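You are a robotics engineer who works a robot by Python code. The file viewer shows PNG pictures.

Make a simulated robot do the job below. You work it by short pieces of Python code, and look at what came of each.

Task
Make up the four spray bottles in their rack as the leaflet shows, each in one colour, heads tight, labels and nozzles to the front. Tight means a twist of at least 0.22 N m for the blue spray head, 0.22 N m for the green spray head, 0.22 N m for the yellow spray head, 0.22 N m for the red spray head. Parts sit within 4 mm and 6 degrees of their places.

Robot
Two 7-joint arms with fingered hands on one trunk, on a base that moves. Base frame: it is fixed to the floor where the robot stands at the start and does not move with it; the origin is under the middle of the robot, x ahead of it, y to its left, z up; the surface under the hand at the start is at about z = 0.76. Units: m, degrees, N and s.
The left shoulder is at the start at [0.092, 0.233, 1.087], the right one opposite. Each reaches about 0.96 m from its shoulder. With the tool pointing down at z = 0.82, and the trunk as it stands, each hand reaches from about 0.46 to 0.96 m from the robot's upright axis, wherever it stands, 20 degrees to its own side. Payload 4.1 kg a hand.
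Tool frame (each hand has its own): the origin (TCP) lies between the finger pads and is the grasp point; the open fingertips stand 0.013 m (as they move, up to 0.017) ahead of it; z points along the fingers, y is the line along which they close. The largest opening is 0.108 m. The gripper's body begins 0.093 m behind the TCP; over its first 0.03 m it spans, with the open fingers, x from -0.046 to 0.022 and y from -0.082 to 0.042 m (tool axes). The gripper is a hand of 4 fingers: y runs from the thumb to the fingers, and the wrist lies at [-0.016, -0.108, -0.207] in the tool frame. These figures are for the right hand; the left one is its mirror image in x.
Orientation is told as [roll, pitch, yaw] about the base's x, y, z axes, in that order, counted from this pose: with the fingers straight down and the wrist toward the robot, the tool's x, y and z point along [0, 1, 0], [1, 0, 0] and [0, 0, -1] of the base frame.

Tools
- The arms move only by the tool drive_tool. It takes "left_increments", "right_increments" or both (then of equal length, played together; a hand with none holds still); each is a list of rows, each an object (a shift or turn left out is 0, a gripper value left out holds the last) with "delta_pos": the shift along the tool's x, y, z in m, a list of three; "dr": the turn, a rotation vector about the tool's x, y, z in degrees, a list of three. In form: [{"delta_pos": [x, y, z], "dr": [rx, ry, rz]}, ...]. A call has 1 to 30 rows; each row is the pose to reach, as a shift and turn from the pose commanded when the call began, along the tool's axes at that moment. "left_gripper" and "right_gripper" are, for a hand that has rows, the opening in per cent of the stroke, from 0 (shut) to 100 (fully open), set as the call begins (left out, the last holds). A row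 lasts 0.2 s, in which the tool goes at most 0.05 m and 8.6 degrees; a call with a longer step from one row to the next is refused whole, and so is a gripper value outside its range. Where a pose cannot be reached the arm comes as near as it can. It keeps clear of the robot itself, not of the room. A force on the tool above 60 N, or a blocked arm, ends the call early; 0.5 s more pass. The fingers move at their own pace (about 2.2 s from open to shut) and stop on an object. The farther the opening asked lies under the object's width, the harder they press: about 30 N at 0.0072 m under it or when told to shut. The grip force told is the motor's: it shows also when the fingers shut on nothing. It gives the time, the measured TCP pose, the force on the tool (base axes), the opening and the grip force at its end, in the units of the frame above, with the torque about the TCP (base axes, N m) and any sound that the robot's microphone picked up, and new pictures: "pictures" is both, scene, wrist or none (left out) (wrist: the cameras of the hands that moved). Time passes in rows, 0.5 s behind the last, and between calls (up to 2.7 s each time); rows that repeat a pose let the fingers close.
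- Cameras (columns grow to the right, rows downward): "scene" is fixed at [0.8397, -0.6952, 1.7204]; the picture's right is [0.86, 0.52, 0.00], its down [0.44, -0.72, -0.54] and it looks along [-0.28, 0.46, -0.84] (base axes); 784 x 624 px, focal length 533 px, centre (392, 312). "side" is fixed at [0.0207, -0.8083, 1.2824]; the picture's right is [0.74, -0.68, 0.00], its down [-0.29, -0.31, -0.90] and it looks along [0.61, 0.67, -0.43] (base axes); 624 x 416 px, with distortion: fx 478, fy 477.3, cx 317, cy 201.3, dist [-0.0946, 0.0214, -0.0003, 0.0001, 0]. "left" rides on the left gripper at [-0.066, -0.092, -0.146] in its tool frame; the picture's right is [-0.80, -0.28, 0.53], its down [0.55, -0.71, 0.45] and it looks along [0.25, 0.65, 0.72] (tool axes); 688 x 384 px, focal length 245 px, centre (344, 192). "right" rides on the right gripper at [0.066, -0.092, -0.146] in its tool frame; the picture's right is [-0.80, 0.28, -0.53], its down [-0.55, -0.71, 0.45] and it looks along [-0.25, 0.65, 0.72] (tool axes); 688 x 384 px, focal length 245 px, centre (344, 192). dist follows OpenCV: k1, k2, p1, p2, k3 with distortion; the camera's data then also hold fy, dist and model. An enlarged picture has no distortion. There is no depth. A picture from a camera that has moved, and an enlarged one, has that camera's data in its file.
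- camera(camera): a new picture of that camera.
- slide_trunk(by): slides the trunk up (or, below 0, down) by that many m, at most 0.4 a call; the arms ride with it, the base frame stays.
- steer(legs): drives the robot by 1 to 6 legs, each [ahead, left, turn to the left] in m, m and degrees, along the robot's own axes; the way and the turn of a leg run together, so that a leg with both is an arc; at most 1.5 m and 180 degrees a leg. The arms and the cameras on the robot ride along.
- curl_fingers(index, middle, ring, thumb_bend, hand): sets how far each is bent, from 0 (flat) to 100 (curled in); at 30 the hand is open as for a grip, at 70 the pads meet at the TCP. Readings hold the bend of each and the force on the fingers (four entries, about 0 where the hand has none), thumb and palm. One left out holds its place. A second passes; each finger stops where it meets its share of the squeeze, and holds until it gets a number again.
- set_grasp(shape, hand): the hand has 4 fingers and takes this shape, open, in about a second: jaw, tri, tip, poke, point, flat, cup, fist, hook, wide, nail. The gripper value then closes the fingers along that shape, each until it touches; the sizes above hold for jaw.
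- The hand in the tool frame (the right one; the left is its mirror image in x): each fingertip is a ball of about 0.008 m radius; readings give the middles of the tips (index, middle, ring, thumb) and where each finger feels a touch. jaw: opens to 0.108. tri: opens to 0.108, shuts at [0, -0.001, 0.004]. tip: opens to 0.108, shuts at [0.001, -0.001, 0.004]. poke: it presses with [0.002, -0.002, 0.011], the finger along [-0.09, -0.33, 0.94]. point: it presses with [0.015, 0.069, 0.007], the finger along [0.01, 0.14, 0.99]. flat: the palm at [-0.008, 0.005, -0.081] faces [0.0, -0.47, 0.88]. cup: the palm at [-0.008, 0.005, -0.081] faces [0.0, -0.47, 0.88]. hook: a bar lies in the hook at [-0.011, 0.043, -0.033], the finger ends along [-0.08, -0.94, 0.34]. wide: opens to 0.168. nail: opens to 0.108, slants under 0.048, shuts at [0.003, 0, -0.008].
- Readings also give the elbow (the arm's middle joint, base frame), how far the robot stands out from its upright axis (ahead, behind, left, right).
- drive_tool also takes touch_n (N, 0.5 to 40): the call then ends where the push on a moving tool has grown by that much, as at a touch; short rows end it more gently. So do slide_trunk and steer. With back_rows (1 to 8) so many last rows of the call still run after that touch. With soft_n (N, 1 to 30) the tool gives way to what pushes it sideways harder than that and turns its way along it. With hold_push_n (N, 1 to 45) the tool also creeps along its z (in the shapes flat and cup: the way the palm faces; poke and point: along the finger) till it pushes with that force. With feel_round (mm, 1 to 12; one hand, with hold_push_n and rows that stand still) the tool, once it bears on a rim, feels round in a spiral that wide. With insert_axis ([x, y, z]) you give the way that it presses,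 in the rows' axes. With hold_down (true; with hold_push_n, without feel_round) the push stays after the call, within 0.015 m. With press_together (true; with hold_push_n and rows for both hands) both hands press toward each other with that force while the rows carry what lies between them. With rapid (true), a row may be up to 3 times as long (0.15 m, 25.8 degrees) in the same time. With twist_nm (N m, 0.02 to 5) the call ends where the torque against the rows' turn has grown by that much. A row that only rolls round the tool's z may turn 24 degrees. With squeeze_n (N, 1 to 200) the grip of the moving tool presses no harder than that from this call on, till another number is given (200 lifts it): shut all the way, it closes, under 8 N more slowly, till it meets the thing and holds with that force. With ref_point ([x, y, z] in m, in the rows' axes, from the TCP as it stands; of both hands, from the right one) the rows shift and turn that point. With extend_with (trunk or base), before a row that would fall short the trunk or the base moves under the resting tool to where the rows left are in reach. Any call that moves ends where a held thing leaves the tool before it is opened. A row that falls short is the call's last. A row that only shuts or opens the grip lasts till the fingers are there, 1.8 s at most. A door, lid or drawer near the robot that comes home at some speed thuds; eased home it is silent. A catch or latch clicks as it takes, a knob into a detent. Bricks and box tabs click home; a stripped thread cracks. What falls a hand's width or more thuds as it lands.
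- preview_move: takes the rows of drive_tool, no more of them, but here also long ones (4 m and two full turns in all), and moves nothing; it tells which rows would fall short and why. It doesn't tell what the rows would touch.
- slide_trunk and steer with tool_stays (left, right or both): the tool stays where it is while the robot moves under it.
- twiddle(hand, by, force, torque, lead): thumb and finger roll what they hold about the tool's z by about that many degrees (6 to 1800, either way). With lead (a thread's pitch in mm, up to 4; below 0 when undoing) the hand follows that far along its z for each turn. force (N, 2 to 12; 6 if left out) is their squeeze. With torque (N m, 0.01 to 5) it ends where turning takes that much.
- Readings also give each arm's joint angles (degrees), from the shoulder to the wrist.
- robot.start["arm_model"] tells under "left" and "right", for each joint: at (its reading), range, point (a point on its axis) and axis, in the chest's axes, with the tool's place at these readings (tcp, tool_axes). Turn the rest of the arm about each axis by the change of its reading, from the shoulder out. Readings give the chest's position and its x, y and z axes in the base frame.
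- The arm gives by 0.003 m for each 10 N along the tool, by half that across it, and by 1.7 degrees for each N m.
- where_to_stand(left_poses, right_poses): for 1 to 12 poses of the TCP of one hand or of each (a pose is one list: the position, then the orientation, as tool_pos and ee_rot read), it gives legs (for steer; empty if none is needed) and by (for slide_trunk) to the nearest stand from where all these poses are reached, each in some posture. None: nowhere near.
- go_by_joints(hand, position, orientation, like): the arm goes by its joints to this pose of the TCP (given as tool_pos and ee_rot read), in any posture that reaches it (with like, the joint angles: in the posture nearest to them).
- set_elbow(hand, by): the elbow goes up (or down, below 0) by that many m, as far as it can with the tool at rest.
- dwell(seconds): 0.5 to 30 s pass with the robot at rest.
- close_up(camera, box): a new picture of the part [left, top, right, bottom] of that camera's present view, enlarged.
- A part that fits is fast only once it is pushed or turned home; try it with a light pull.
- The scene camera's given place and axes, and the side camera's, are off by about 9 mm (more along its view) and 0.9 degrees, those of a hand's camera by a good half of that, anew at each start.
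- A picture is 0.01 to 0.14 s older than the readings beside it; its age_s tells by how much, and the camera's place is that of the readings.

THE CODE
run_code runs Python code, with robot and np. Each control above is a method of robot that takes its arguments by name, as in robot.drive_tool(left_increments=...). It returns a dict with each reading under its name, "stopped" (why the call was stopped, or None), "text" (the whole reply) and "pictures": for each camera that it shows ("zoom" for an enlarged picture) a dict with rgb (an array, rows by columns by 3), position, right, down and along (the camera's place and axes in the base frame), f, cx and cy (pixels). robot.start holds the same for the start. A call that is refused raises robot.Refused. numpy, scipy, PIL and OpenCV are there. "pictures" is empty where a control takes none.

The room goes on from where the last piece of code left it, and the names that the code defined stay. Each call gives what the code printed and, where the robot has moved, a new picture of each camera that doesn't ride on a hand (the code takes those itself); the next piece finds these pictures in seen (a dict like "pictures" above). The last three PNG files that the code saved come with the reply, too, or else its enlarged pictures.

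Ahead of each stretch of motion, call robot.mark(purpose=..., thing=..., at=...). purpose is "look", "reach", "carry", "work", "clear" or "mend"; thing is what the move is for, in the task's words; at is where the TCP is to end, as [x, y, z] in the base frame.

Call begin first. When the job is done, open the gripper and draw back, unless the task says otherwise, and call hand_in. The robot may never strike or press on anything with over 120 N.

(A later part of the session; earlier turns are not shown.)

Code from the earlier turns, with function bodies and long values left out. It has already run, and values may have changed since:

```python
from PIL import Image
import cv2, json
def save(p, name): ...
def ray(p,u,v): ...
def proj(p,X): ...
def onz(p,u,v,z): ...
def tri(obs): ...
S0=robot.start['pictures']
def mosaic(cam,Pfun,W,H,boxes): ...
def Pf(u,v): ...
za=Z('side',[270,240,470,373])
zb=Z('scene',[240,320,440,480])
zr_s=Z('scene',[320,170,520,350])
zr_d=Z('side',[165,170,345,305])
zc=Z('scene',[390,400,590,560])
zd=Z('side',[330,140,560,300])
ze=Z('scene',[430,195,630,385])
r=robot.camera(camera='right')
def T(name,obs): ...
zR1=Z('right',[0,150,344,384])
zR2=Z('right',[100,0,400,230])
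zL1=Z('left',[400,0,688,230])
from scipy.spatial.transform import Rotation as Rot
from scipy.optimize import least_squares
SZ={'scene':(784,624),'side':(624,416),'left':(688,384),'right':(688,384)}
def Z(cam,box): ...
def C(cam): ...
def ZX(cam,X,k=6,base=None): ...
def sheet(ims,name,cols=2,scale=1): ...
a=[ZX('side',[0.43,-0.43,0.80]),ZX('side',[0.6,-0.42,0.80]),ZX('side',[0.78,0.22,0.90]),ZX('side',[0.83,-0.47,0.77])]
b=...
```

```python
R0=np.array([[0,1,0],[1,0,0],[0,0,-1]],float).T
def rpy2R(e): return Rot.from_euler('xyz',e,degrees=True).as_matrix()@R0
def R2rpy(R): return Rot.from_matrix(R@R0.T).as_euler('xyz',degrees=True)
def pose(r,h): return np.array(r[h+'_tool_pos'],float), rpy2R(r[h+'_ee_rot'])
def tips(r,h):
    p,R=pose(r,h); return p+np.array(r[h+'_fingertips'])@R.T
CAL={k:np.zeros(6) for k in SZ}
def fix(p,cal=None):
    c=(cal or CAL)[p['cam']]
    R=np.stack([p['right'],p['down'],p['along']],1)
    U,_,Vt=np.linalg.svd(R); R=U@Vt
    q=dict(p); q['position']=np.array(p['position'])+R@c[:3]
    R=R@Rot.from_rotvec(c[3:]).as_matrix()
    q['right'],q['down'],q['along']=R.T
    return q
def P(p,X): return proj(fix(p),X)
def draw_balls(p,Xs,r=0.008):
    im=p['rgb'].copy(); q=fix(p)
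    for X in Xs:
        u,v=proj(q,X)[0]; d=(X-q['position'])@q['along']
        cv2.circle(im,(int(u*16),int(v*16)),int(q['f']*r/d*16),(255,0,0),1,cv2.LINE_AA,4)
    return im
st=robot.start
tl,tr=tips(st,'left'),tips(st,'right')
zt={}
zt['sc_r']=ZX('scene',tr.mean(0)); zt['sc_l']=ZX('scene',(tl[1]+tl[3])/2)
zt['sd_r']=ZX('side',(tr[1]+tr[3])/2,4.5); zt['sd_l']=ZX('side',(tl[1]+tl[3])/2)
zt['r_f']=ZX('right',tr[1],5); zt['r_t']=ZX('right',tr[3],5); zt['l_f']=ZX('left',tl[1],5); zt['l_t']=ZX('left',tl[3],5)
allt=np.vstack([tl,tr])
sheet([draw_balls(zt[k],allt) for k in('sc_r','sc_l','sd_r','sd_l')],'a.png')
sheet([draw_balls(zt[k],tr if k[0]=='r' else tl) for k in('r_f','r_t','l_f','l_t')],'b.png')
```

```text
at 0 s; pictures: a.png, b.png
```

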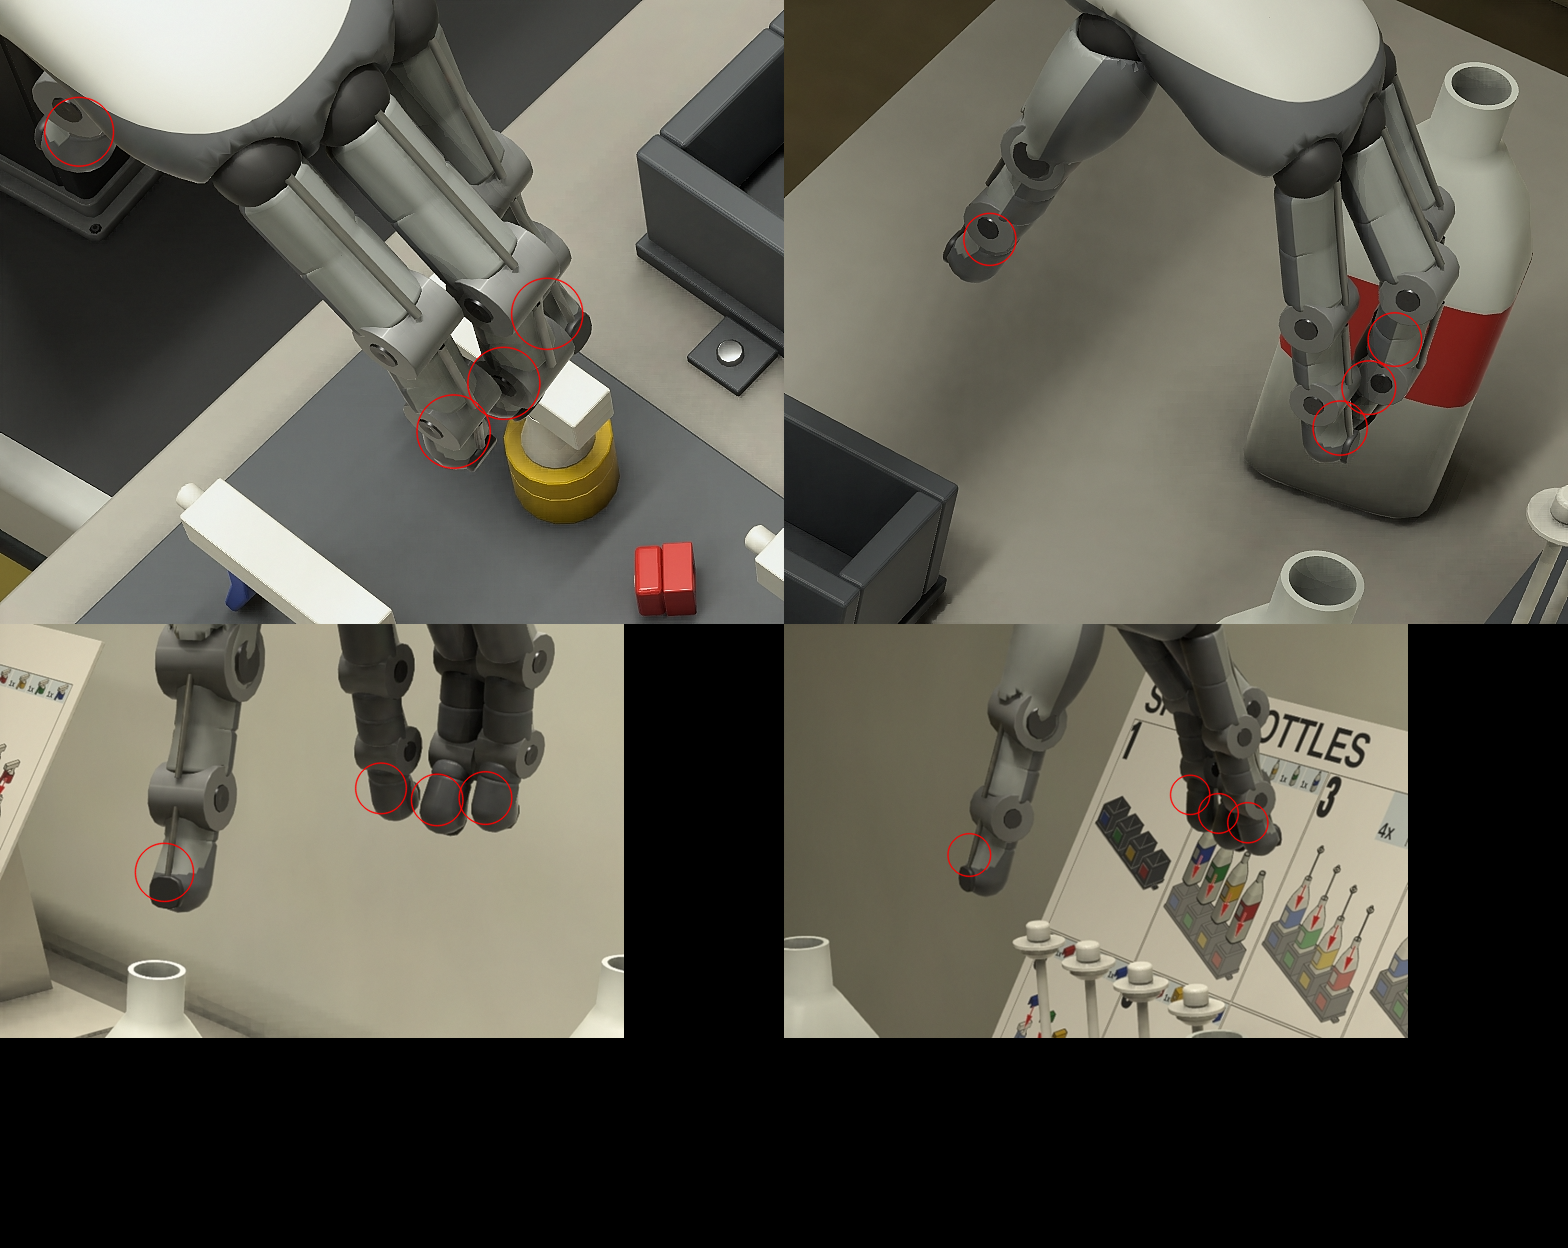

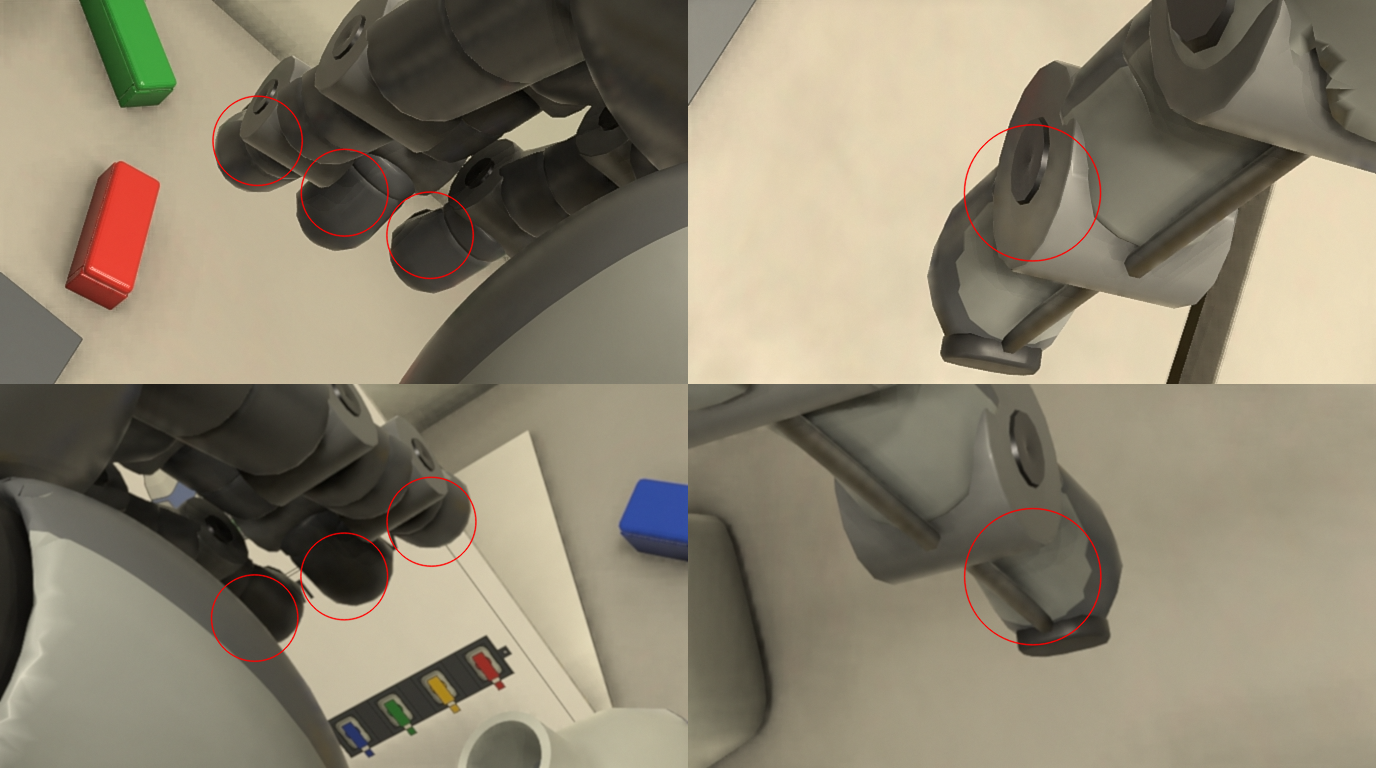

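```python
PT=[]  # (name or fixed xyz, pic,u,v,sigma in m at the point)
def pt(name,*obs,s=0.0006):
    for p,u,v in obs: PT.append((name,p,u+.0,v+.0,s))
pt(tr[3],(zt['sc_r'],68,139),(zt['sd_r'],186,260),(zt['r_t'],309,275),s=0.001)
pt(tr[2],(zt['sc_r'],452,437),(zt['sd_r'],494,184),(zt['r_f'],432,251),s=0.001)
pt(tr[1],(zt['sd_r'],443,186),(zt['r_f'],341,206),s=0.001)
pt(tr[0],(zt['sd_r'],392,174),(zt['r_f'],256,150),s=0.001)
pt(tl[3],(zt['sc_l'],190,257),(zt['sd_l'],204,251),(zt['l_t'],367,188),s=0.001)
pt(tl[0],(zt['sc_l'],543,438),(zt['sd_l'],476,211),(zt['l_f'],429,123),s=0.001)
pt(tl[1],(zt['l_f'],349,177),s=0.001); pt(tl[2],(zt['l_f'],261,218),s=0.001)
pt('matFL',(zc,262,90),(zd,245,282),(zR1,418,32),(zL1,630,187),(zR2,352,283))
pt('matFR',(zc,20,407),(zd,438,395),(zR1,523,117))
pt('nG',(zc,576,128),(zd,381.5,46),(zR2,462,154))
pt('nY',(ze,225,388),(zd,110,49),(zR2,260,127),(zL1,582,136))
pt('nB',(ze,472,62),(a[2],435,194),(S0['left'],350.5,230))
pt('nR',(zt['sc_l'],697,84),(zt['sd_l'],21,318),(S0['left'],209,350))
pt('screw',(zr_s,152,552),(zR1,177,194))
pt('hB_BR',(zb,191,227),(za,302,206),(zR1,372,291)); pt('hB_BL',(zb,215,204),(za,283,188),(zR1,356,283))
pt('hG_BR',(zb,433,414),(za,508,107),(zR1,471,155)); pt('hR_BR',(zb,573,257),(za,382,32),(zR1,395,98)); pt('hY_BR',(zb,332,84),(za,182,114),(zR1,268,224))
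pt('t1',(b[0],421,337),(a[2],413,143)); pt('t4',(b[0],612,99),(a[2],253,80))
def bundle(PT):
    names=sorted({n for n,*_ in PT if isinstance(n,str)})
    X0=[tri([(fix(p),u,v) for m,p,u,v,s in PT if isinstance(m,str) and m==n])[0] for n in names]
    cams=list(SZ)
    def un(x): return {c:x[6*i:6*i+6] for i,c in enumerate(cams)}, {n:x[24+3*i:27+3*i] for i,n in enumerate(names)}
    def f(x):
        cal,Xs=un(x); r=[]
        for n,p,u,v,s in PT:
            X=Xs[n] if isinstance(n,str) else n
            q=fix(p,cal); d=(X-q['position'])@q['along']
            r+=list((proj(q,X)[0]-[u,v])*d/q['f']/s)
        for c in cams:
            k=1 if c in('scene','side') else .55
            r+=list(cal[c][:3]/(np.array([.005,.005,.008])*k))+list(cal[c][3:]/np.radians(.6*k))
        zs=np.array([Xs[n][2] for n in('nG','nY','nB','nR')]); r+=list((zs-zs.mean())/0.0002)
        r.append((Xs['matFL'][2]-Xs['matFR'][2])/0.0002)
        zs=np.array([Xs[n][2] for n in names if n[:1]=='h']); r+=list((zs-zs.mean())/0.0003)
        return np.array(r)
    s=least_squares(f,np.concatenate([CAL[c] for c in cams]+X0),loss='soft_l1',x_scale=0.001)
    return un(s.x),s
(cal,Xs),s=bundle(PT)
for c in cal: print(c,cal[c][:3]*1000,np.degrees(cal[c][3:]))
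for n in Xs: print(n,Xs[n])
rr=s.fun[:2*len(PT)].reshape(-1,2)
for (n,p,u,v,sg),e in zip(PT,rr):
    if np.hypot(*e)>1.2: print(n,p['cam'],e*sg*1000)
CAL.update(cal)
```

```text
Traceback (most recent call last):
  File "code9", line 42, in <module>
    (cal,Xs),s=bundle(PT)
               ~~~~~~^^^^
  File "code9", line 24, in bundle
    X0=[tri([(fix(p),u,v) for m,p,u,v,s in PT if isinstance(m,str) and m==n])[0] for n in names]
              ~~~^^^
  File "code8", line 10, in fix
    c=(cal or CAL)[p['cam']]
                   ~^^^^^^^
KeyError: 'cam'
at 0 s; pictures: none, as the robot has not moved
```

```python
for p in (zb,zc,ze,zr_s): p['cam']='scene'
for p in (za,zd,zr_d): p['cam']='side'
for p in (zR1,zR2): p['cam']='right'
zL1['cam']='left'
(cal,Xs),s=bundle(PT)
for c in cal: print(c,cal[c][:3]*1000,np.degrees(cal[c][3:]))
for n in Xs: print(n,Xs[n])
rr=s.fun[:2*len(PT)].reshape(-1,2)
for (n,p,u,v,sg),e in zip(PT,rr):
    if np.hypot(*e)>1.2: print(n,p['cam'],e*sg*1000)
CAL.update(cal)
```

```text
scene [-4.5434  0.8169 -3.0566] [ 0.1973  0.4793 -0.0667]
side [-4.7402 -2.2511 -7.7743] [ 0.0683 -0.1025  0.3373]
left [0.3342 2.4094 3.568 ] [-0.062  -0.4088  0.2744]
right [ 2.3106 -1.0426 11.3953] [ 0.2955 -0.2396 -0.3908]
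hB_BL [ 0.4642 -0.4142  0.8348]
hB_BR [ 0.4623 -0.4297  0.8347]
hG_BR [ 0.6104 -0.4491  0.8348]
hR_BR [ 0.6229 -0.3503  0.8346]
hY_BR [ 0.4739 -0.3312  0.8347]
matFL [ 0.7592 -0.3184  0.7633]
matFR [ 0.7346 -0.5058  0.7632]
nB [0.7409 0.0916 0.9483]
nG [ 0.8851 -0.3428  0.9483]
nR [0.6997 0.354  0.9484]
nY [ 0.7169 -0.1948  0.9485]
screw [ 0.4744 -0.2484  0.7616]
t1 [0.7988 0.1776 0.942 ]
t4 [0.8179 0.3273 0.9408]
[ 0.4423 -0.442   1.1078] scene [ 1.2197 -0.23  ]
[ 0.4423 -0.442   1.1078] side [-1.6544  0.2337]
[ 0.5654 -0.445   1.1057] side [1.4715 0.0861]
[0.6103 0.0654 1.045 ] side [-0.7115 -1.5238]
[0.6103 0.0654 1.045 ] left [-1.2291 -0.061 ]
[0.7322 0.0485 1.042 ] scene [-1.3141  1.1524]
[0.7322 0.0485 1.042 ] left [ 1.4117 -0.2441]
matFR side [ 0.3221 -0.9799]
nG right [ 0.4186 -0.7319]
nR scene [0.0255 1.0625]
hB_BL side [-0.7512  0.7528]
hB_BL right [ 0.2018 -1.488 ]
hG_BR scene [-0.1761  1.8645]
hG_BR right [-1.5637 -0.0085]
at 0 s; pictures: none, as the robot has not moved
```

```python
def Rz(a): return Rot.from_euler('z',a,degrees=True).as_matrix()
def ortho(p,c,yaw,w,h,res=0.00025,grid=0.01,gain=1.0,ex=None,ey=None):
    # picture up = local +x, picture left = local +y
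    R=Rz(yaw); ex=R[:,0] if ex is None else ex; ey=R[:,1] if ey is None else ey
    W,H=int(w/res),int(h/res)
    uu,vv=np.meshgrid(np.arange(W)+.5,np.arange(H)+.5)
    X=np.array(c)+np.outer(-(vv.ravel()-H/2)*res,ex)+np.outer(-(uu.ravel()-W/2)*res,ey)
    q=(P(p,X)-.5).astype(np.float32)
    im=cv2.remap(p['rgb'],q[:,0].reshape(H,W),q[:,1].reshape(H,W),cv2.INTER_CUBIC)
    im=np.clip(im*float(gain),0,255).astype(np.uint8)
    if grid:
        for i in range(-30,31):
            for j in range(-30,31):
                u=W/2+i*grid/res; v=H/2+j*grid/res
                if 0<=u<W and 0<=v<H: cv2.circle(im,(int(u),int(v)),3 if i==0 and j==0 else 1,(255,0,255),-1)
    return im
A1=T('red FR',[(fix(zr_s),99,434),(fix(zr_d),342,297)])
A2=T('red BL',[(fix(zr_s),321,439),(fix(zr_d),428,199)])
A3=T('blue FL',[(fix(zr_s),521,30),(fix(zr_d),79,60)])
A4=T('blue BL',[(fix(zr_s),647,96),(fix(zr_d),197,31)])
c=np.array([0.504,-0.018,0.819])
sheet([ortho(zr_s,c,-7,0.48,0.14,0.0003,gain=1.8),ortho(zr_d,c,-7,0.48,0.14,0.0003,gain=1.8)],'a.png',cols=1)
```

```text
red FR [ 0.424  -0.2229  0.8225] [0.003, 0.003]
red BL [ 0.5389 -0.1595  0.8198] [0.0, 0.0]
blue FL [0.4816 0.2105 0.8181] [0.001, 0.001]
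blue BL [0.5837 0.198  0.8183] [0.0006, 0.0006]
at 0 s; pictures: a.png
```

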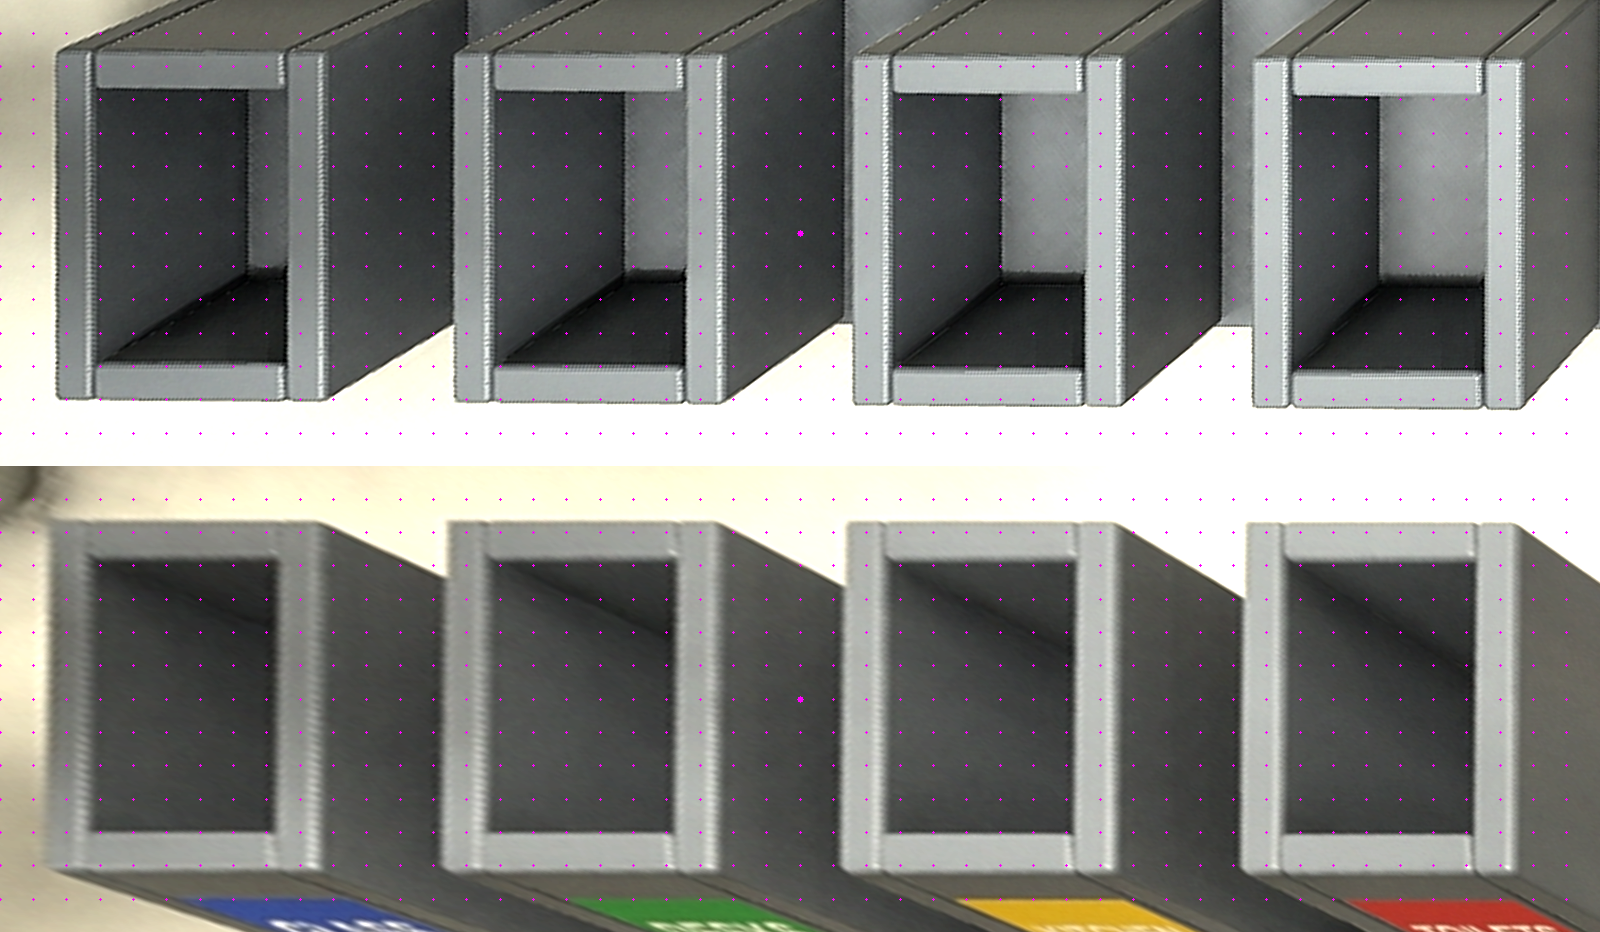

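```python
TH={}
ZF={'scene':533.2,'side':478.,'left':245.4,'right':245.4}
def seg(a,b,n=10,m=0.12):
    t=np.linspace(m,1-m,n)[:,None]; a=np.array(a,float); b=np.array(b,float); d=(b-a)/np.linalg.norm(b-a)
    return a+t*(b-a), np.tile(d,(n,1))
def circ(c,r,n=36,a0=0,a1=360,R=np.eye(3)):
    t=np.radians(np.linspace(a0,a1,n,endpoint=False))
    return np.array(c)+r*np.stack([np.cos(t),np.sin(t),0*t],1)@R.T, np.stack([-np.sin(t),np.cos(t),0*t],1)@R.T
def search(p,fn,w=0.002,pol=0,th=None,minc=4,chan=None,inside=None):
    """edge points near the curve. pol=+1: brighter toward 'inside' point"""
    X,Tn=fn(th or TH); q=fix(p); U=proj(q,X); U2=proj(q,X+Tn*1e-4)
    t=U2-U; t/=np.linalg.norm(t,axis=1)[:,None]; n=np.stack([-t[:,1],t[:,0]],1)
    if inside is not None:
        ci=proj(q,inside)[0]; n*=np.sign(((ci-U)*n).sum(1))[:,None]
    mpp=((X-q['position'])@q['along'])/q['f']
    if '_f' not in p: p['_f']=cv2.GaussianBlur(p['rgb'].astype(np.float32),(0,0),0.9)
    im=p['_f']; H,W=im.shape[:2]; idx=[];M=[]
    for i in range(len(X)):
        k=max(w/mpp[i],2.0); s=np.arange(-k-1,k+1.01,0.25)
        G=U[i]+s[:,None,None]*n[i]+np.arange(-2,3)[None,:,None]*t[i]-.5
        if G.min()<1 or G[...,0].max()>W-2 or G[...,1].max()>H-2: continue
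        pr=cv2.remap(im,G[...,0].astype(np.float32),G[...,1].astype(np.float32),cv2.INTER_CUBIC).mean(1)
        if chan is not None: pr=chan(pr)[:,None]
        g=(pr[4:]-pr[:-4]); ss=s[2:-2]
        g=np.linalg.norm(g,axis=1)/np.sqrt(g.shape[1]) if pol==0 else pol*g.mean(1)
        j=np.argmax(g*np.exp(-.5*(ss/(1.5*k))**2))
        if g[j]<minc or j<2 or j>len(g)-3: continue
        lo,hi=max(j-4,0),min(j+5,len(g)); ww=np.clip(g[lo:hi]-.6*g[j],0,None)
        idx.append(i); M.append(U[i]+n[i]*(ww@ss[lo:hi])/ww.sum())
    idx=np.array(idx,int)
    return dict(p=p,fn=fn,idx=idx,M=np.array(M).reshape(-1,2),n=n[idx],mpp=mpp[idx])
def eres(o,th,cal,cache=None):
    if len(o['idx'])==0: return np.zeros(0)
    k=id(o['p'])
    if cache is None: q=fix(o['p'],cal)
    else:
        if k not in cache: cache[k]=fix(o['p'],cal)
        q=cache[k]
    X,_=o['fn'](th)
    return ((proj(q,X[o['idx']])-o['M'])*o['n']).sum(1)*o['mpp']
def solve(obs,free,cams=(),extra=None,sig=0.0004,th0=None,verbose=True):
    th0=TH if th0 is None else th0
    sc_=np.array([0.01 if (k.endswith('yaw') or k.endswith('_rx') or k.endswith('_ry')) else 1e-5 for k in free]+[1e-5]*6*len(cams))*100
    x0=np.array([th0[k] for k in free]+[v for c in cams for v in CAL[c]],float)
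    def un(x):
        x=x0+x*sc_
        th=dict(th0); th.update(zip(free,x)); cal=dict(CAL)
        for i,c in enumerate(cams): cal[c]=x[len(free)+6*i:len(free)+6*i+6]
        return th,cal
    def f(x):
        th,cal=un(x); ca={}
        r=[eres(o,th,cal,ca)/o.get('s',sig) for o in obs]
        if extra: r.append(np.array(extra(th,cal),float))
        return np.concatenate(r)
    s=least_squares(f,np.zeros(len(x0)),loss='soft_l1',diff_step=None,max_nfev=25)
    th,cal=un(s.x); th0.update(th); CAL.update(cal)
    if verbose:
        e=np.concatenate([eres(o,th0,CAL) for o in obs]); print('n',len(e),'median |e| mm %.3f'%(1000*np.median(abs(e))),'p90 %.3f'%(1000*np.percentile(abs(e),90)))
    return s
def overlay(p,obs,th=None,sc=1,crop=None):
    im=cv2.resize(p['rgb'],None,fx=sc,fy=sc,interpolation=cv2.INTER_CUBIC)
    al=[]
    for o in obs:
        if o['p'] is not p: continue
        for u,v in P(p,o['fn'](th or TH)[0])*sc: cv2.circle(im,(int(u),int(v)),1,(255,0,255),-1); al.append((u,v))
        for u,v in o['M']*sc: im[int(v),int(u)]=(0,255,255)
    if crop and al:
        al=np.array(al); lo=np.maximum(al.min(0)-crop,0).astype(int); hi=(al.max(0)+crop).astype(int); im=im[lo[1]:hi[1],lo[0]:hi[0]]
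    return im
def L2W(th,n,loc,z=0):
    a=np.radians(th[n+'_yaw']); c,s=np.cos(a),np.sin(a); loc=np.array(loc,float)
    return np.array([th[n+'_x']+c*loc[0]-s*loc[1],th[n+'_y']+s*loc[0]+c*loc[1],z+loc[2]])
COL=['B','G','Y','R']
TH.update(rk_x=0.505,rk_y=-0.012,rk_yaw=-7.2,rk_z=0.819,rk_p=0.12,rk_a=0.041,rk_b=0.0288,rk_t=0.011)
def rk_edge(i,which):
    def fn(th):
        y0=(1.5-i)*th['rk_p']; a,b,t=th['rk_a'],th['rk_b'],th['rk_t']
        E={'iB':((a,-b),(a,b)),'iF':((-a,-b),(-a,b)),'iR':((-a,-b),(a,-b)),'iL':((-a,b),(a,b)),
           'oB':((a+t,-b),(a+t,b)),'oF':((-a-t,-b),(-a-t,b)),'oL':((-a,b+t),(a,b+t))}[which]
        return seg(*[L2W(th,'rk',(x,y0+y,0),th['rk_z']) for x,y in E],n=6)
    return fn
for k in COL:
    TH['b'+k+'_x'],TH['b'+k+'_y']=Xs['n'+k][:2]
TH.update(nk_z=0.9483,nk_ri=0.0105,nk_ro=0.0135)
def neck(k,r): return lambda th: circ([th['b'+k+'_x'],th['b'+k+'_y'],th['nk_z']],th[r],20)
TH.update(mat_x=0.572,mat_y=-0.389,mat_yaw=-7.3,mat_a=0.177,mat_b=0.0945,mat_z=0.7633,tb_z=0.758)
def mat_edge(w,low=False):
    def fn(th):
        a,b=th['mat_a'],th['mat_b']
        E={'B':((a,-b),(a,b)),'F':((-a,-b),(-a,b)),'R':((-a,-b),(a,-b)),'L':((-a,b),(a,b))}[w]
        return seg(*[L2W(th,'mat',(x,y,0),th['tb_z' if low else 'mat_z']) for x,y in E],n=20,m=0.03)
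    return fn
print(onz(fix(zR1),76,337,0.7633),onz(fix(zb),0,221,0.7633))
# pictures
BL,BRt=C('left'),C('right')
PICS={}
for cam in ('scene','side'):
    for i in range(4): PICS[cam,'rk',i]=ZX(cam,L2W(TH,'rk',(0,(1.5-i)*.12,0),.81))
    for k in COL: PICS[cam,'b',k]=ZX(cam,Xs['n'+k]-[0,0,.08],5 if cam=='scene' else 3.8); PICS[cam,'n',k]=ZX(cam,Xs['n'+k])
for cam,b_,ks in(('left',BL,'BYR'),('right',BRt,'GY')):
    for k in ks: PICS[cam,'n',k]=ZX(cam,Xs['n'+k],6,b_); PICS[cam,'b',k]=ZX(cam,Xs['n'+k]-[0,0,.09],2.5,b_)
PICS['right','rk',3]=ZX('right',L2W(TH,'rk',(0,-.15,0),.81),2.5,BRt)
PICS['left','rk',1]=Z('left',[400,250,688,384])
PICS['scene','mat']=Z('scene',[230,320,465,510]); PICS['side','mat']=Z('side',[250,235,505,405])
sheet([PICS['scene','b',k] for k in COL],'a.png',scale=0.8)
sheet([PICS['side','b',k] for k in COL],'b.png')
```

```text
[ 0.371  -0.2695  0.7633] [ 0.3469 -0.4551  0.7633]
at 0 s; pictures: a.png, b.png
```

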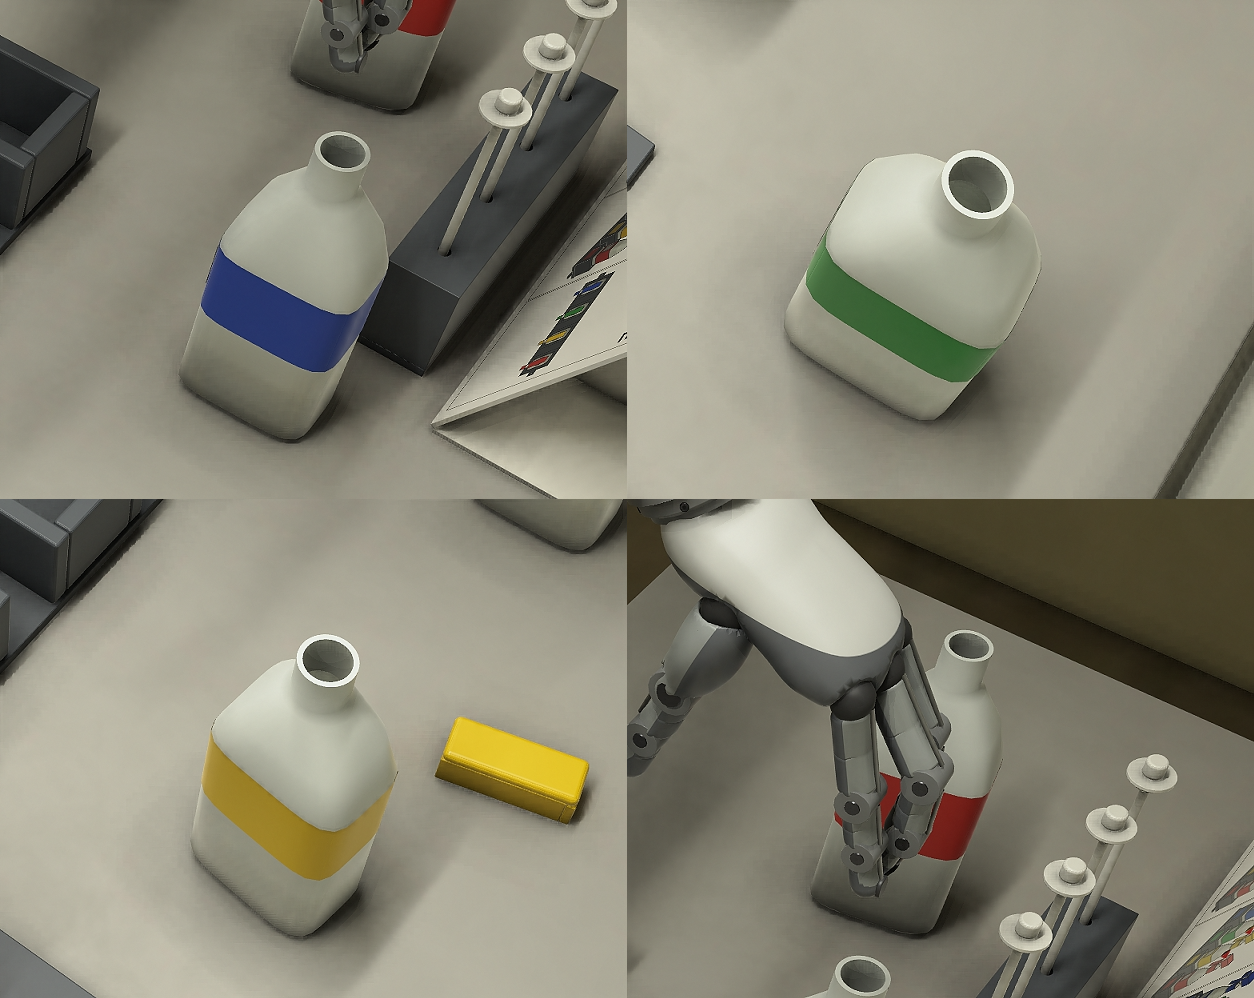

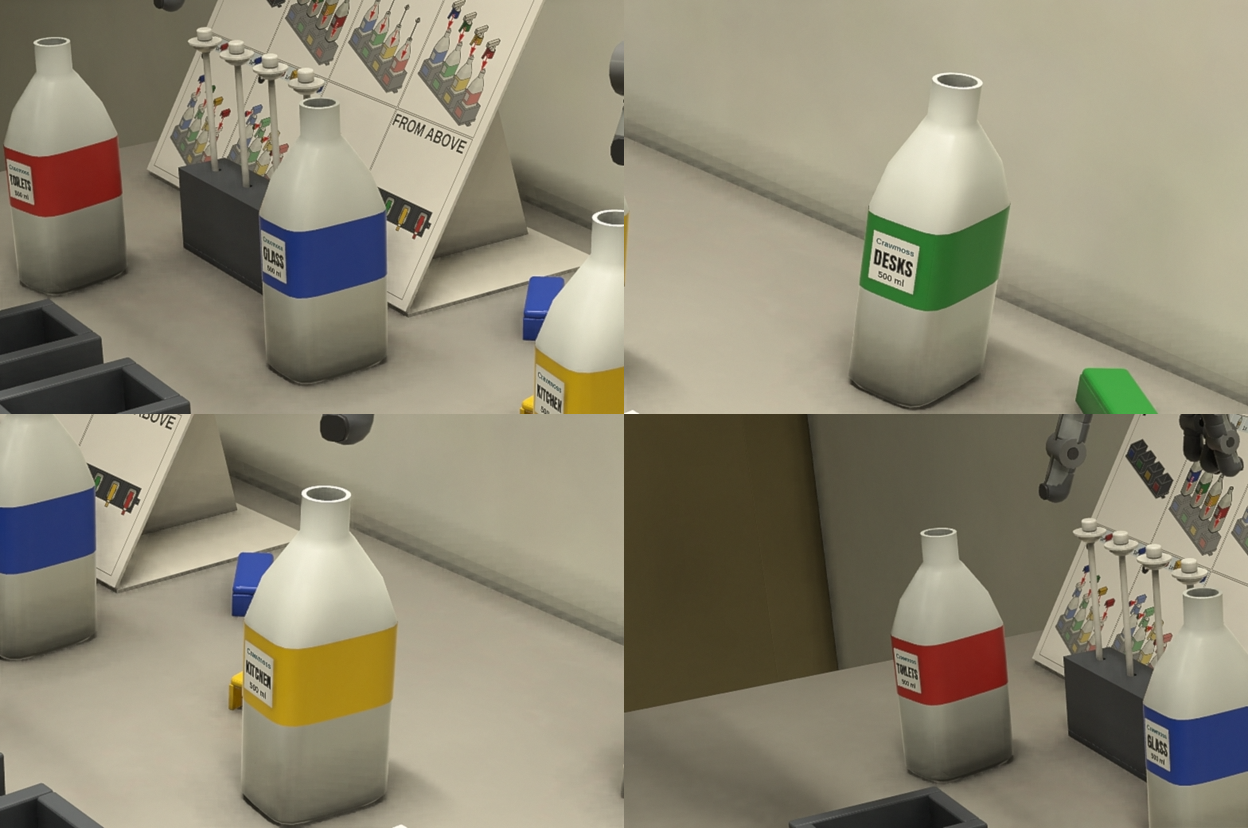

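```python
def dirang(p,u0,v0,u1,v1,z):
    A=onz(fix(p),u0,v0,z);B=onz(fix(p),u1,v1,z); return np.degrees(np.arctan2(B[1]-A[1],B[0]-A[0])),A,B
X=T('band top G',[(fix(PICS['scene','b','G']),(975-627)/.8,348/.8),(fix(PICS['side','b','G']),1005-624,210)])
for k,(u0,v0,u1,v1) in dict(B=(205,303,298,364),G=(815-627,300,935-627,375),Y=(206,796-499,300,871-499),R=(925-627,853-499,945-627,859-499)).items():
    print(k,dirang(PICS['scene','b',k],u0/.8,v0/.8,u1/.8,v1/.8,0.828))
ims=[]
for z in (0.828,0.868):
    for k in COL: ims.append(ortho(PICS['side','b',k],[TH['b'+k+'_x'],TH['b'+k+'_y'],z],0,0.11,0.11,0.0003))
    for k in COL: ims.append(ortho(PICS['scene','b',k],[TH['b'+k+'_x'],TH['b'+k+'_y'],z],0,0.11,0.11,0.0003))
sheet(ims,'a.png',cols=4,scale=0.8)
```

```text
band top G [ 0.9157 -0.3687  0.8673] [0.0004, 0.0004]
B (np.float64(-12.09399759554517), array([0.704 , 0.0723, 0.828 ]), array([0.7628, 0.0597, 0.828 ]))
G (np.float64(-2.872703758348901), array([ 0.8535, -0.3701,  0.828 ]), array([ 0.9095, -0.3729,  0.828 ]))
Y (np.float64(-12.686489798974733), array([ 0.6814, -0.2161,  0.828 ]), array([ 0.7378, -0.2288,  0.828 ]))
R (np.float64(6.8947017768957615), array([0.7214, 0.3264, 0.828 ]), array([0.7333, 0.3278, 0.828 ]))
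at 0 s; pictures: a.png
```

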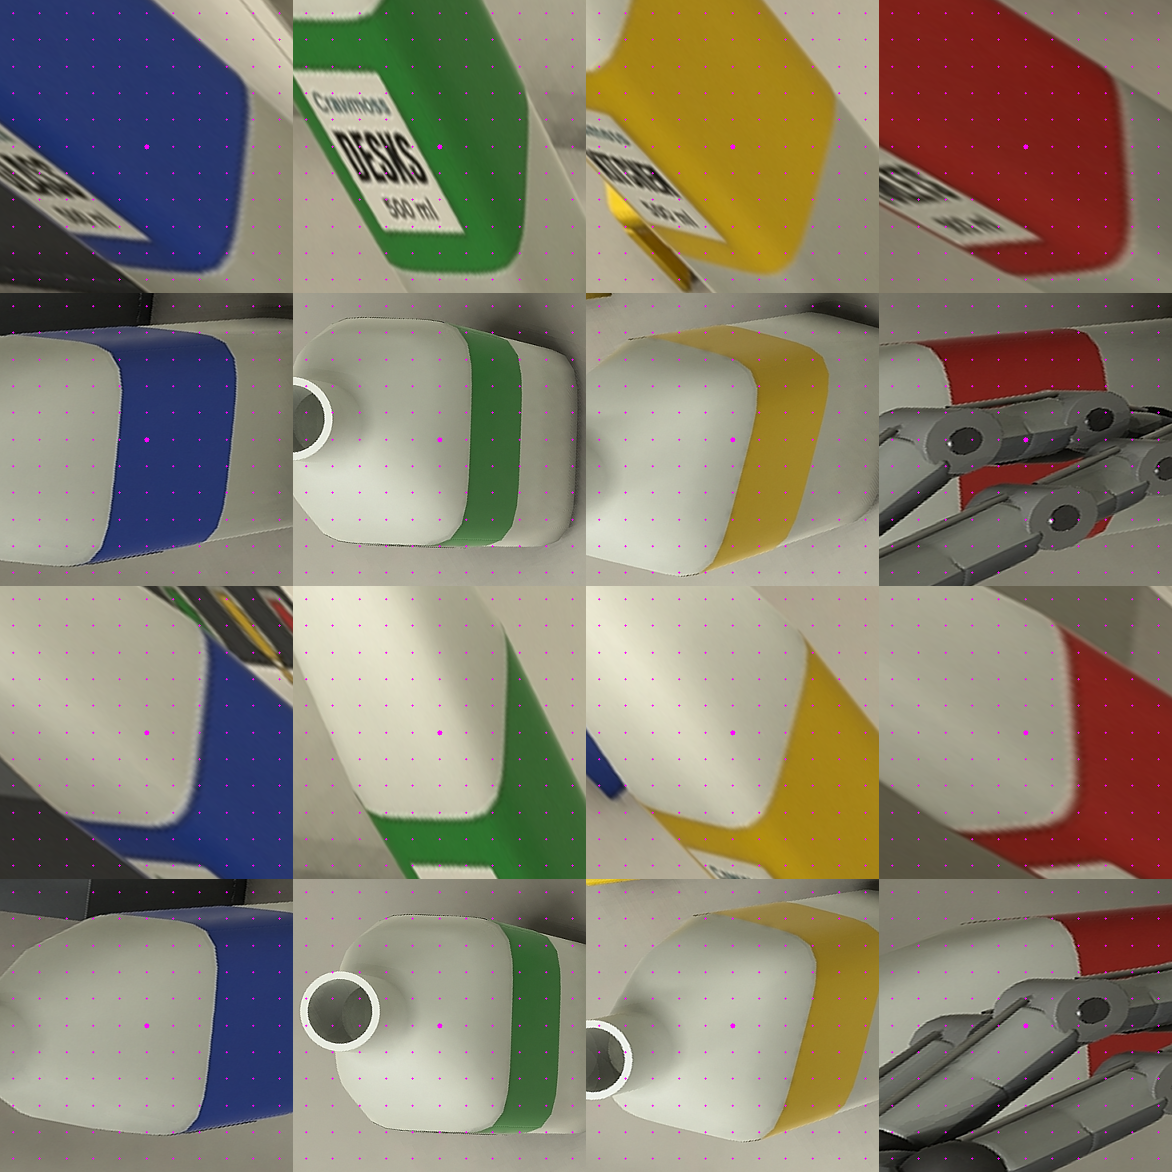

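```python
TH.update(bB_yaw=-5,bG_yaw=-2,bY_yaw=-13,bR_yaw=4,bt_a=0.040,bt_b=0.028,bd_lo=0.8315,bd_hi=0.8705,nk_ri=0.012,nk_ro=0.015)
TH.update(mat_x=0.553,mat_y=-0.387,mat_yaw=-7.35,mat_a=0.1955,mat_b=0.0942,tb_z=0.7575)
def band(k,w,z):
    def fn(th):
        a,b=th['bt_a'],th['bt_b']; r=0.013
        E={'B':((a,-b+r),(a,b-r)),'F':((-a,-b+r),(-a,b-r)),'R':((-a+r,-b),(a-r,-b)),'L':((-a+r,b),(a-r,b))}[w]
        return seg(*[L2W(th,'b'+k,(x,y,0),th[z]) for x,y in E],n=8 if w in'RL' else 4,m=0.05)
    return fn
sat=lambda pr: pr.max(1)-pr.min(1)
# head bars: origin on the collar axis guessed 16 mm from the back end
TH.update(h_back=0.016,h_front=0.058,h_w=0.008,h_top=0.8347,h_h=0.018)
for k in COL:
    c=Xs['h'+k+'_BR']+Rz(-7)@np.array([-0.016,0.008,0]); TH.update({'h'+k+'_x':c[0],'h'+k+'_y':c[1],'h'+k+'_yaw':-7.})
def box_edges(lo,hi):
    E=[]
    for ax in range(3):
        o=[i for i in range(3) if i!=ax]
        for s0 in(0,1):
            for s1 in(0,1): E.append((ax,o,(s0,s1)))
    return E
def box_sil(p,frame,dims,n=6,th=None,m=0.15):
    """silhouette edges of a box. frame(th)->(origin,R); dims(th)->(lo,hi)"""
    th=th or TH; o,R=frame(th); lo,hi=map(np.array,dims(th)); c=R.T@(fix(p)['position']-o); out=[]
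    for ax,ot,ss in box_edges(lo,hi):
        vis=[(c[i]>hi[i]) if s else (c[i]<lo[i]) for i,s in zip(ot,ss)]
        if vis[0]!=vis[1]:
            def fn(th,ax=ax,ot=ot,ss=ss):
                o,R=frame(th); d=np.array(dims(th)); A=d[0].copy();
                for i,s in zip(ot,ss): A[i]=d[s][i]
                B=A.copy(); B[ax]=d[1][ax]
                return seg(o+R@A,o+R@B,n=n if hi[ax]-lo[ax]<0.03 else 2*n,m=m)
            out.append((fn,(ax,ss)))
    return out,o+R@(lo+hi)/2
def hframe(k): return lambda th:(np.array([th['h'+k+'_x'],th['h'+k+'_y'],th['h_top']]),Rz(th['h'+k+'_yaw']))
hdims=lambda th:((-th['h_front'],-th['h_w'],-th['h_h']),(th['h_back'],th['h_w'],0))
for k in COL:
    for cam in('scene','side','right'): PICS[cam,'h',k]=ZX(cam,L2W(TH,'h'+k,(-.02,0,0),.81),6 if cam!='right' else 4,BRt if cam=='right' else None)
def gather(w):
    O=[]
    for (key,p) in PICS.items():
        cam=key[0]
        if key[1]=='n':
            k=key[2]; c=[TH['b'+k+'_x'],TH['b'+k+'_y'],TH['nk_z']]
            O.append(search(p,neck(k,'nk_ri'),min(w,0.002),-1,inside=c))
        if key[1]=='b':
            k=key[2]; cl=Rz(TH['b'+k+'_yaw']).T@(fix(p)['position']-L2W(TH,'b'+k,(0,0,0),.85))
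            for wv,vis in(('B',cl[0]>.14),('F',cl[0]<-.14),('R',cl[1]<-.1),('L',cl[1]>.1)):
                if vis and not(cam=='scene' and k=='R'):
                    for z in('bd_lo','bd_hi'): O.append(search(p,band(k,wv,z),w,chan=sat,minc=8))
        if key[1]=='rk' and cam!='left':
            i=key[2]
            for wv in {'scene':('iB','iR','oF','oL'),'side':('iF','iR','oB','oL'),'right':('iR','oL')}[cam]:
                O.append(search(p,rk_edge(i,wv),w,minc=3))
        if key[1]=='mat':
            for wv in {'scene':'FL','side':'BL'}[cam]: O.append(search(p,mat_edge(wv),w,-1,inside=[.55,-.39,.763],minc=10))
        if key[1]=='h' and not(cam=='scene' and key[2]=='Y'):
            fs,c=box_sil(p,hframe(key[2]),hdims,4)
            for fn,_ in fs: O.append(search(p,fn,w,1,inside=c,minc=15))
    for wv in 'FLB': O.append(search(zR1,mat_edge(wv),w,-1,inside=[.55,-.39,.763],minc=10))
    return [o for o in O if len(o['idx'])]
def prior(th,cal):
    r=[]
    for n,p,u,v,s in PT:
        if isinstance(n,str): continue
        q=fix(p,cal); d=(n-q['position'])@q['along']
        r+=list((proj(q,n)[0]-[u,v])*d/q['f']/s*1.5)
    for c in SZ:
        k=1 if c in('scene','side') else .55
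        r+=list(cal[c][:3]/(np.array([.005,.005,.008])*k))+list(cal[c][3:]/np.radians(.6*k))
    return r
FREE=[k for k in TH if k not in('h_back','tb_z')]
import time
for w in(0.004,0.002,0.001):
    t0=time.time(); O0=gather(w); s=solve(O0,FREE,list(SZ),prior,sig=0.0005); print(time.time()-t0)
print({k:round(float(v),4) for k,v in TH.items()})
for c in CAL: print(c,CAL[c][:3]*1000,np.degrees(CAL[c][3:]))
print(np.array(prior(TH,CAL))[:-24].reshape(-1,2).round(1).tolist())
```

```text
n 1034 median |e| mm 0.132 p90 0.762
8.66999363899231
n 1014 median |e| mm 0.109 p90 0.581
16.86641240119934
n 960 median |e| mm 0.102 p90 0.437
15.648590803146362
{'rk_x': 0.5041, 'rk_y': -0.0156, 'rk_yaw': -7.2428, 'rk_z': 0.8228, 'rk_p': 0.1198, 'rk_a': 0.0418, 'rk_b': 0.0299, 'rk_t': 0.0101, 'bB_x': 0.7403, 'bB_y': 0.0901, 'bG_x': 0.8836, 'bG_y': -0.3443, 'bY_x': 0.7158, 'bY_y': -0.1963, 'bR_x': 0.6985, 'bR_y': 0.3545, 'nk_z': 0.9503, 'nk_ri': 0.0109, 'nk_ro': 3.8393, 'mat_x': 1.8611, 'mat_y': 9.7878, 'mat_yaw': -7.3268, 'mat_a': 0.195, 'mat_b': -10.165, 'mat_z': 0.7676, 'tb_z': 0.7575, 'bB_yaw': -6.5639, 'bG_yaw': -2.0009, 'bY_yaw': -14.2614, 'bR_yaw': 4.7463, 'bt_a': 0.0404, 'bt_b': 0.0286, 'bd_lo': 0.8345, 'bd_hi': 0.8744, 'h_back': 0.016, 'h_front': 0.0584, 'h_w': 0.0084, 'h_top': 0.8365, 'h_h': 0.0159, 'hB_x': 0.4466, 'hB_y': -0.4204, 'hB_yaw': -7.1656, 'hG_x': 0.595, 'hG_y': -0.4395, 'hG_yaw': -7.3305, 'hY_x': 0.4593, 'hY_y': -0.3207, 'hY_yaw': -7.3067, 'hR_x': 0.6077, 'hR_y': -0.3398, 'hR_yaw': -7.2139}
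scene [-4.2142  7.0909 -0.8091] [ 0.6084  0.4115 -0.0146]
side [-5.1183  0.893  -7.8427] [ 0.3156 -0.0637  0.3083]
left [0.0353 1.4208 0.2902] [-0.1982 -0.341   0.4143]
right [ 0.7863 -1.1288 11.037 ] [ 0.2894 -0.0052 -0.3764]
[[1.9, -1.6], [-2.5, -0.4], [2.4, -0.7], [-0.9, -1.5], [0.4, -0.1], [1.1, 0.0], [1.9, -0.0], [1.5, -0.1], [-0.3, 0.4], [-0.1, 0.2], [1.3, -0.9], [-1.2, 0.0], [-1.9, -2.2], [-0.6, 1.8], [0.5, 3.9], [2.3, 0.6], [0.5, 1.1], [0.1, 1.4]]
at 0 s; pictures: 097_zoom.png, 098_zoom.png, 099_zoom.png
```

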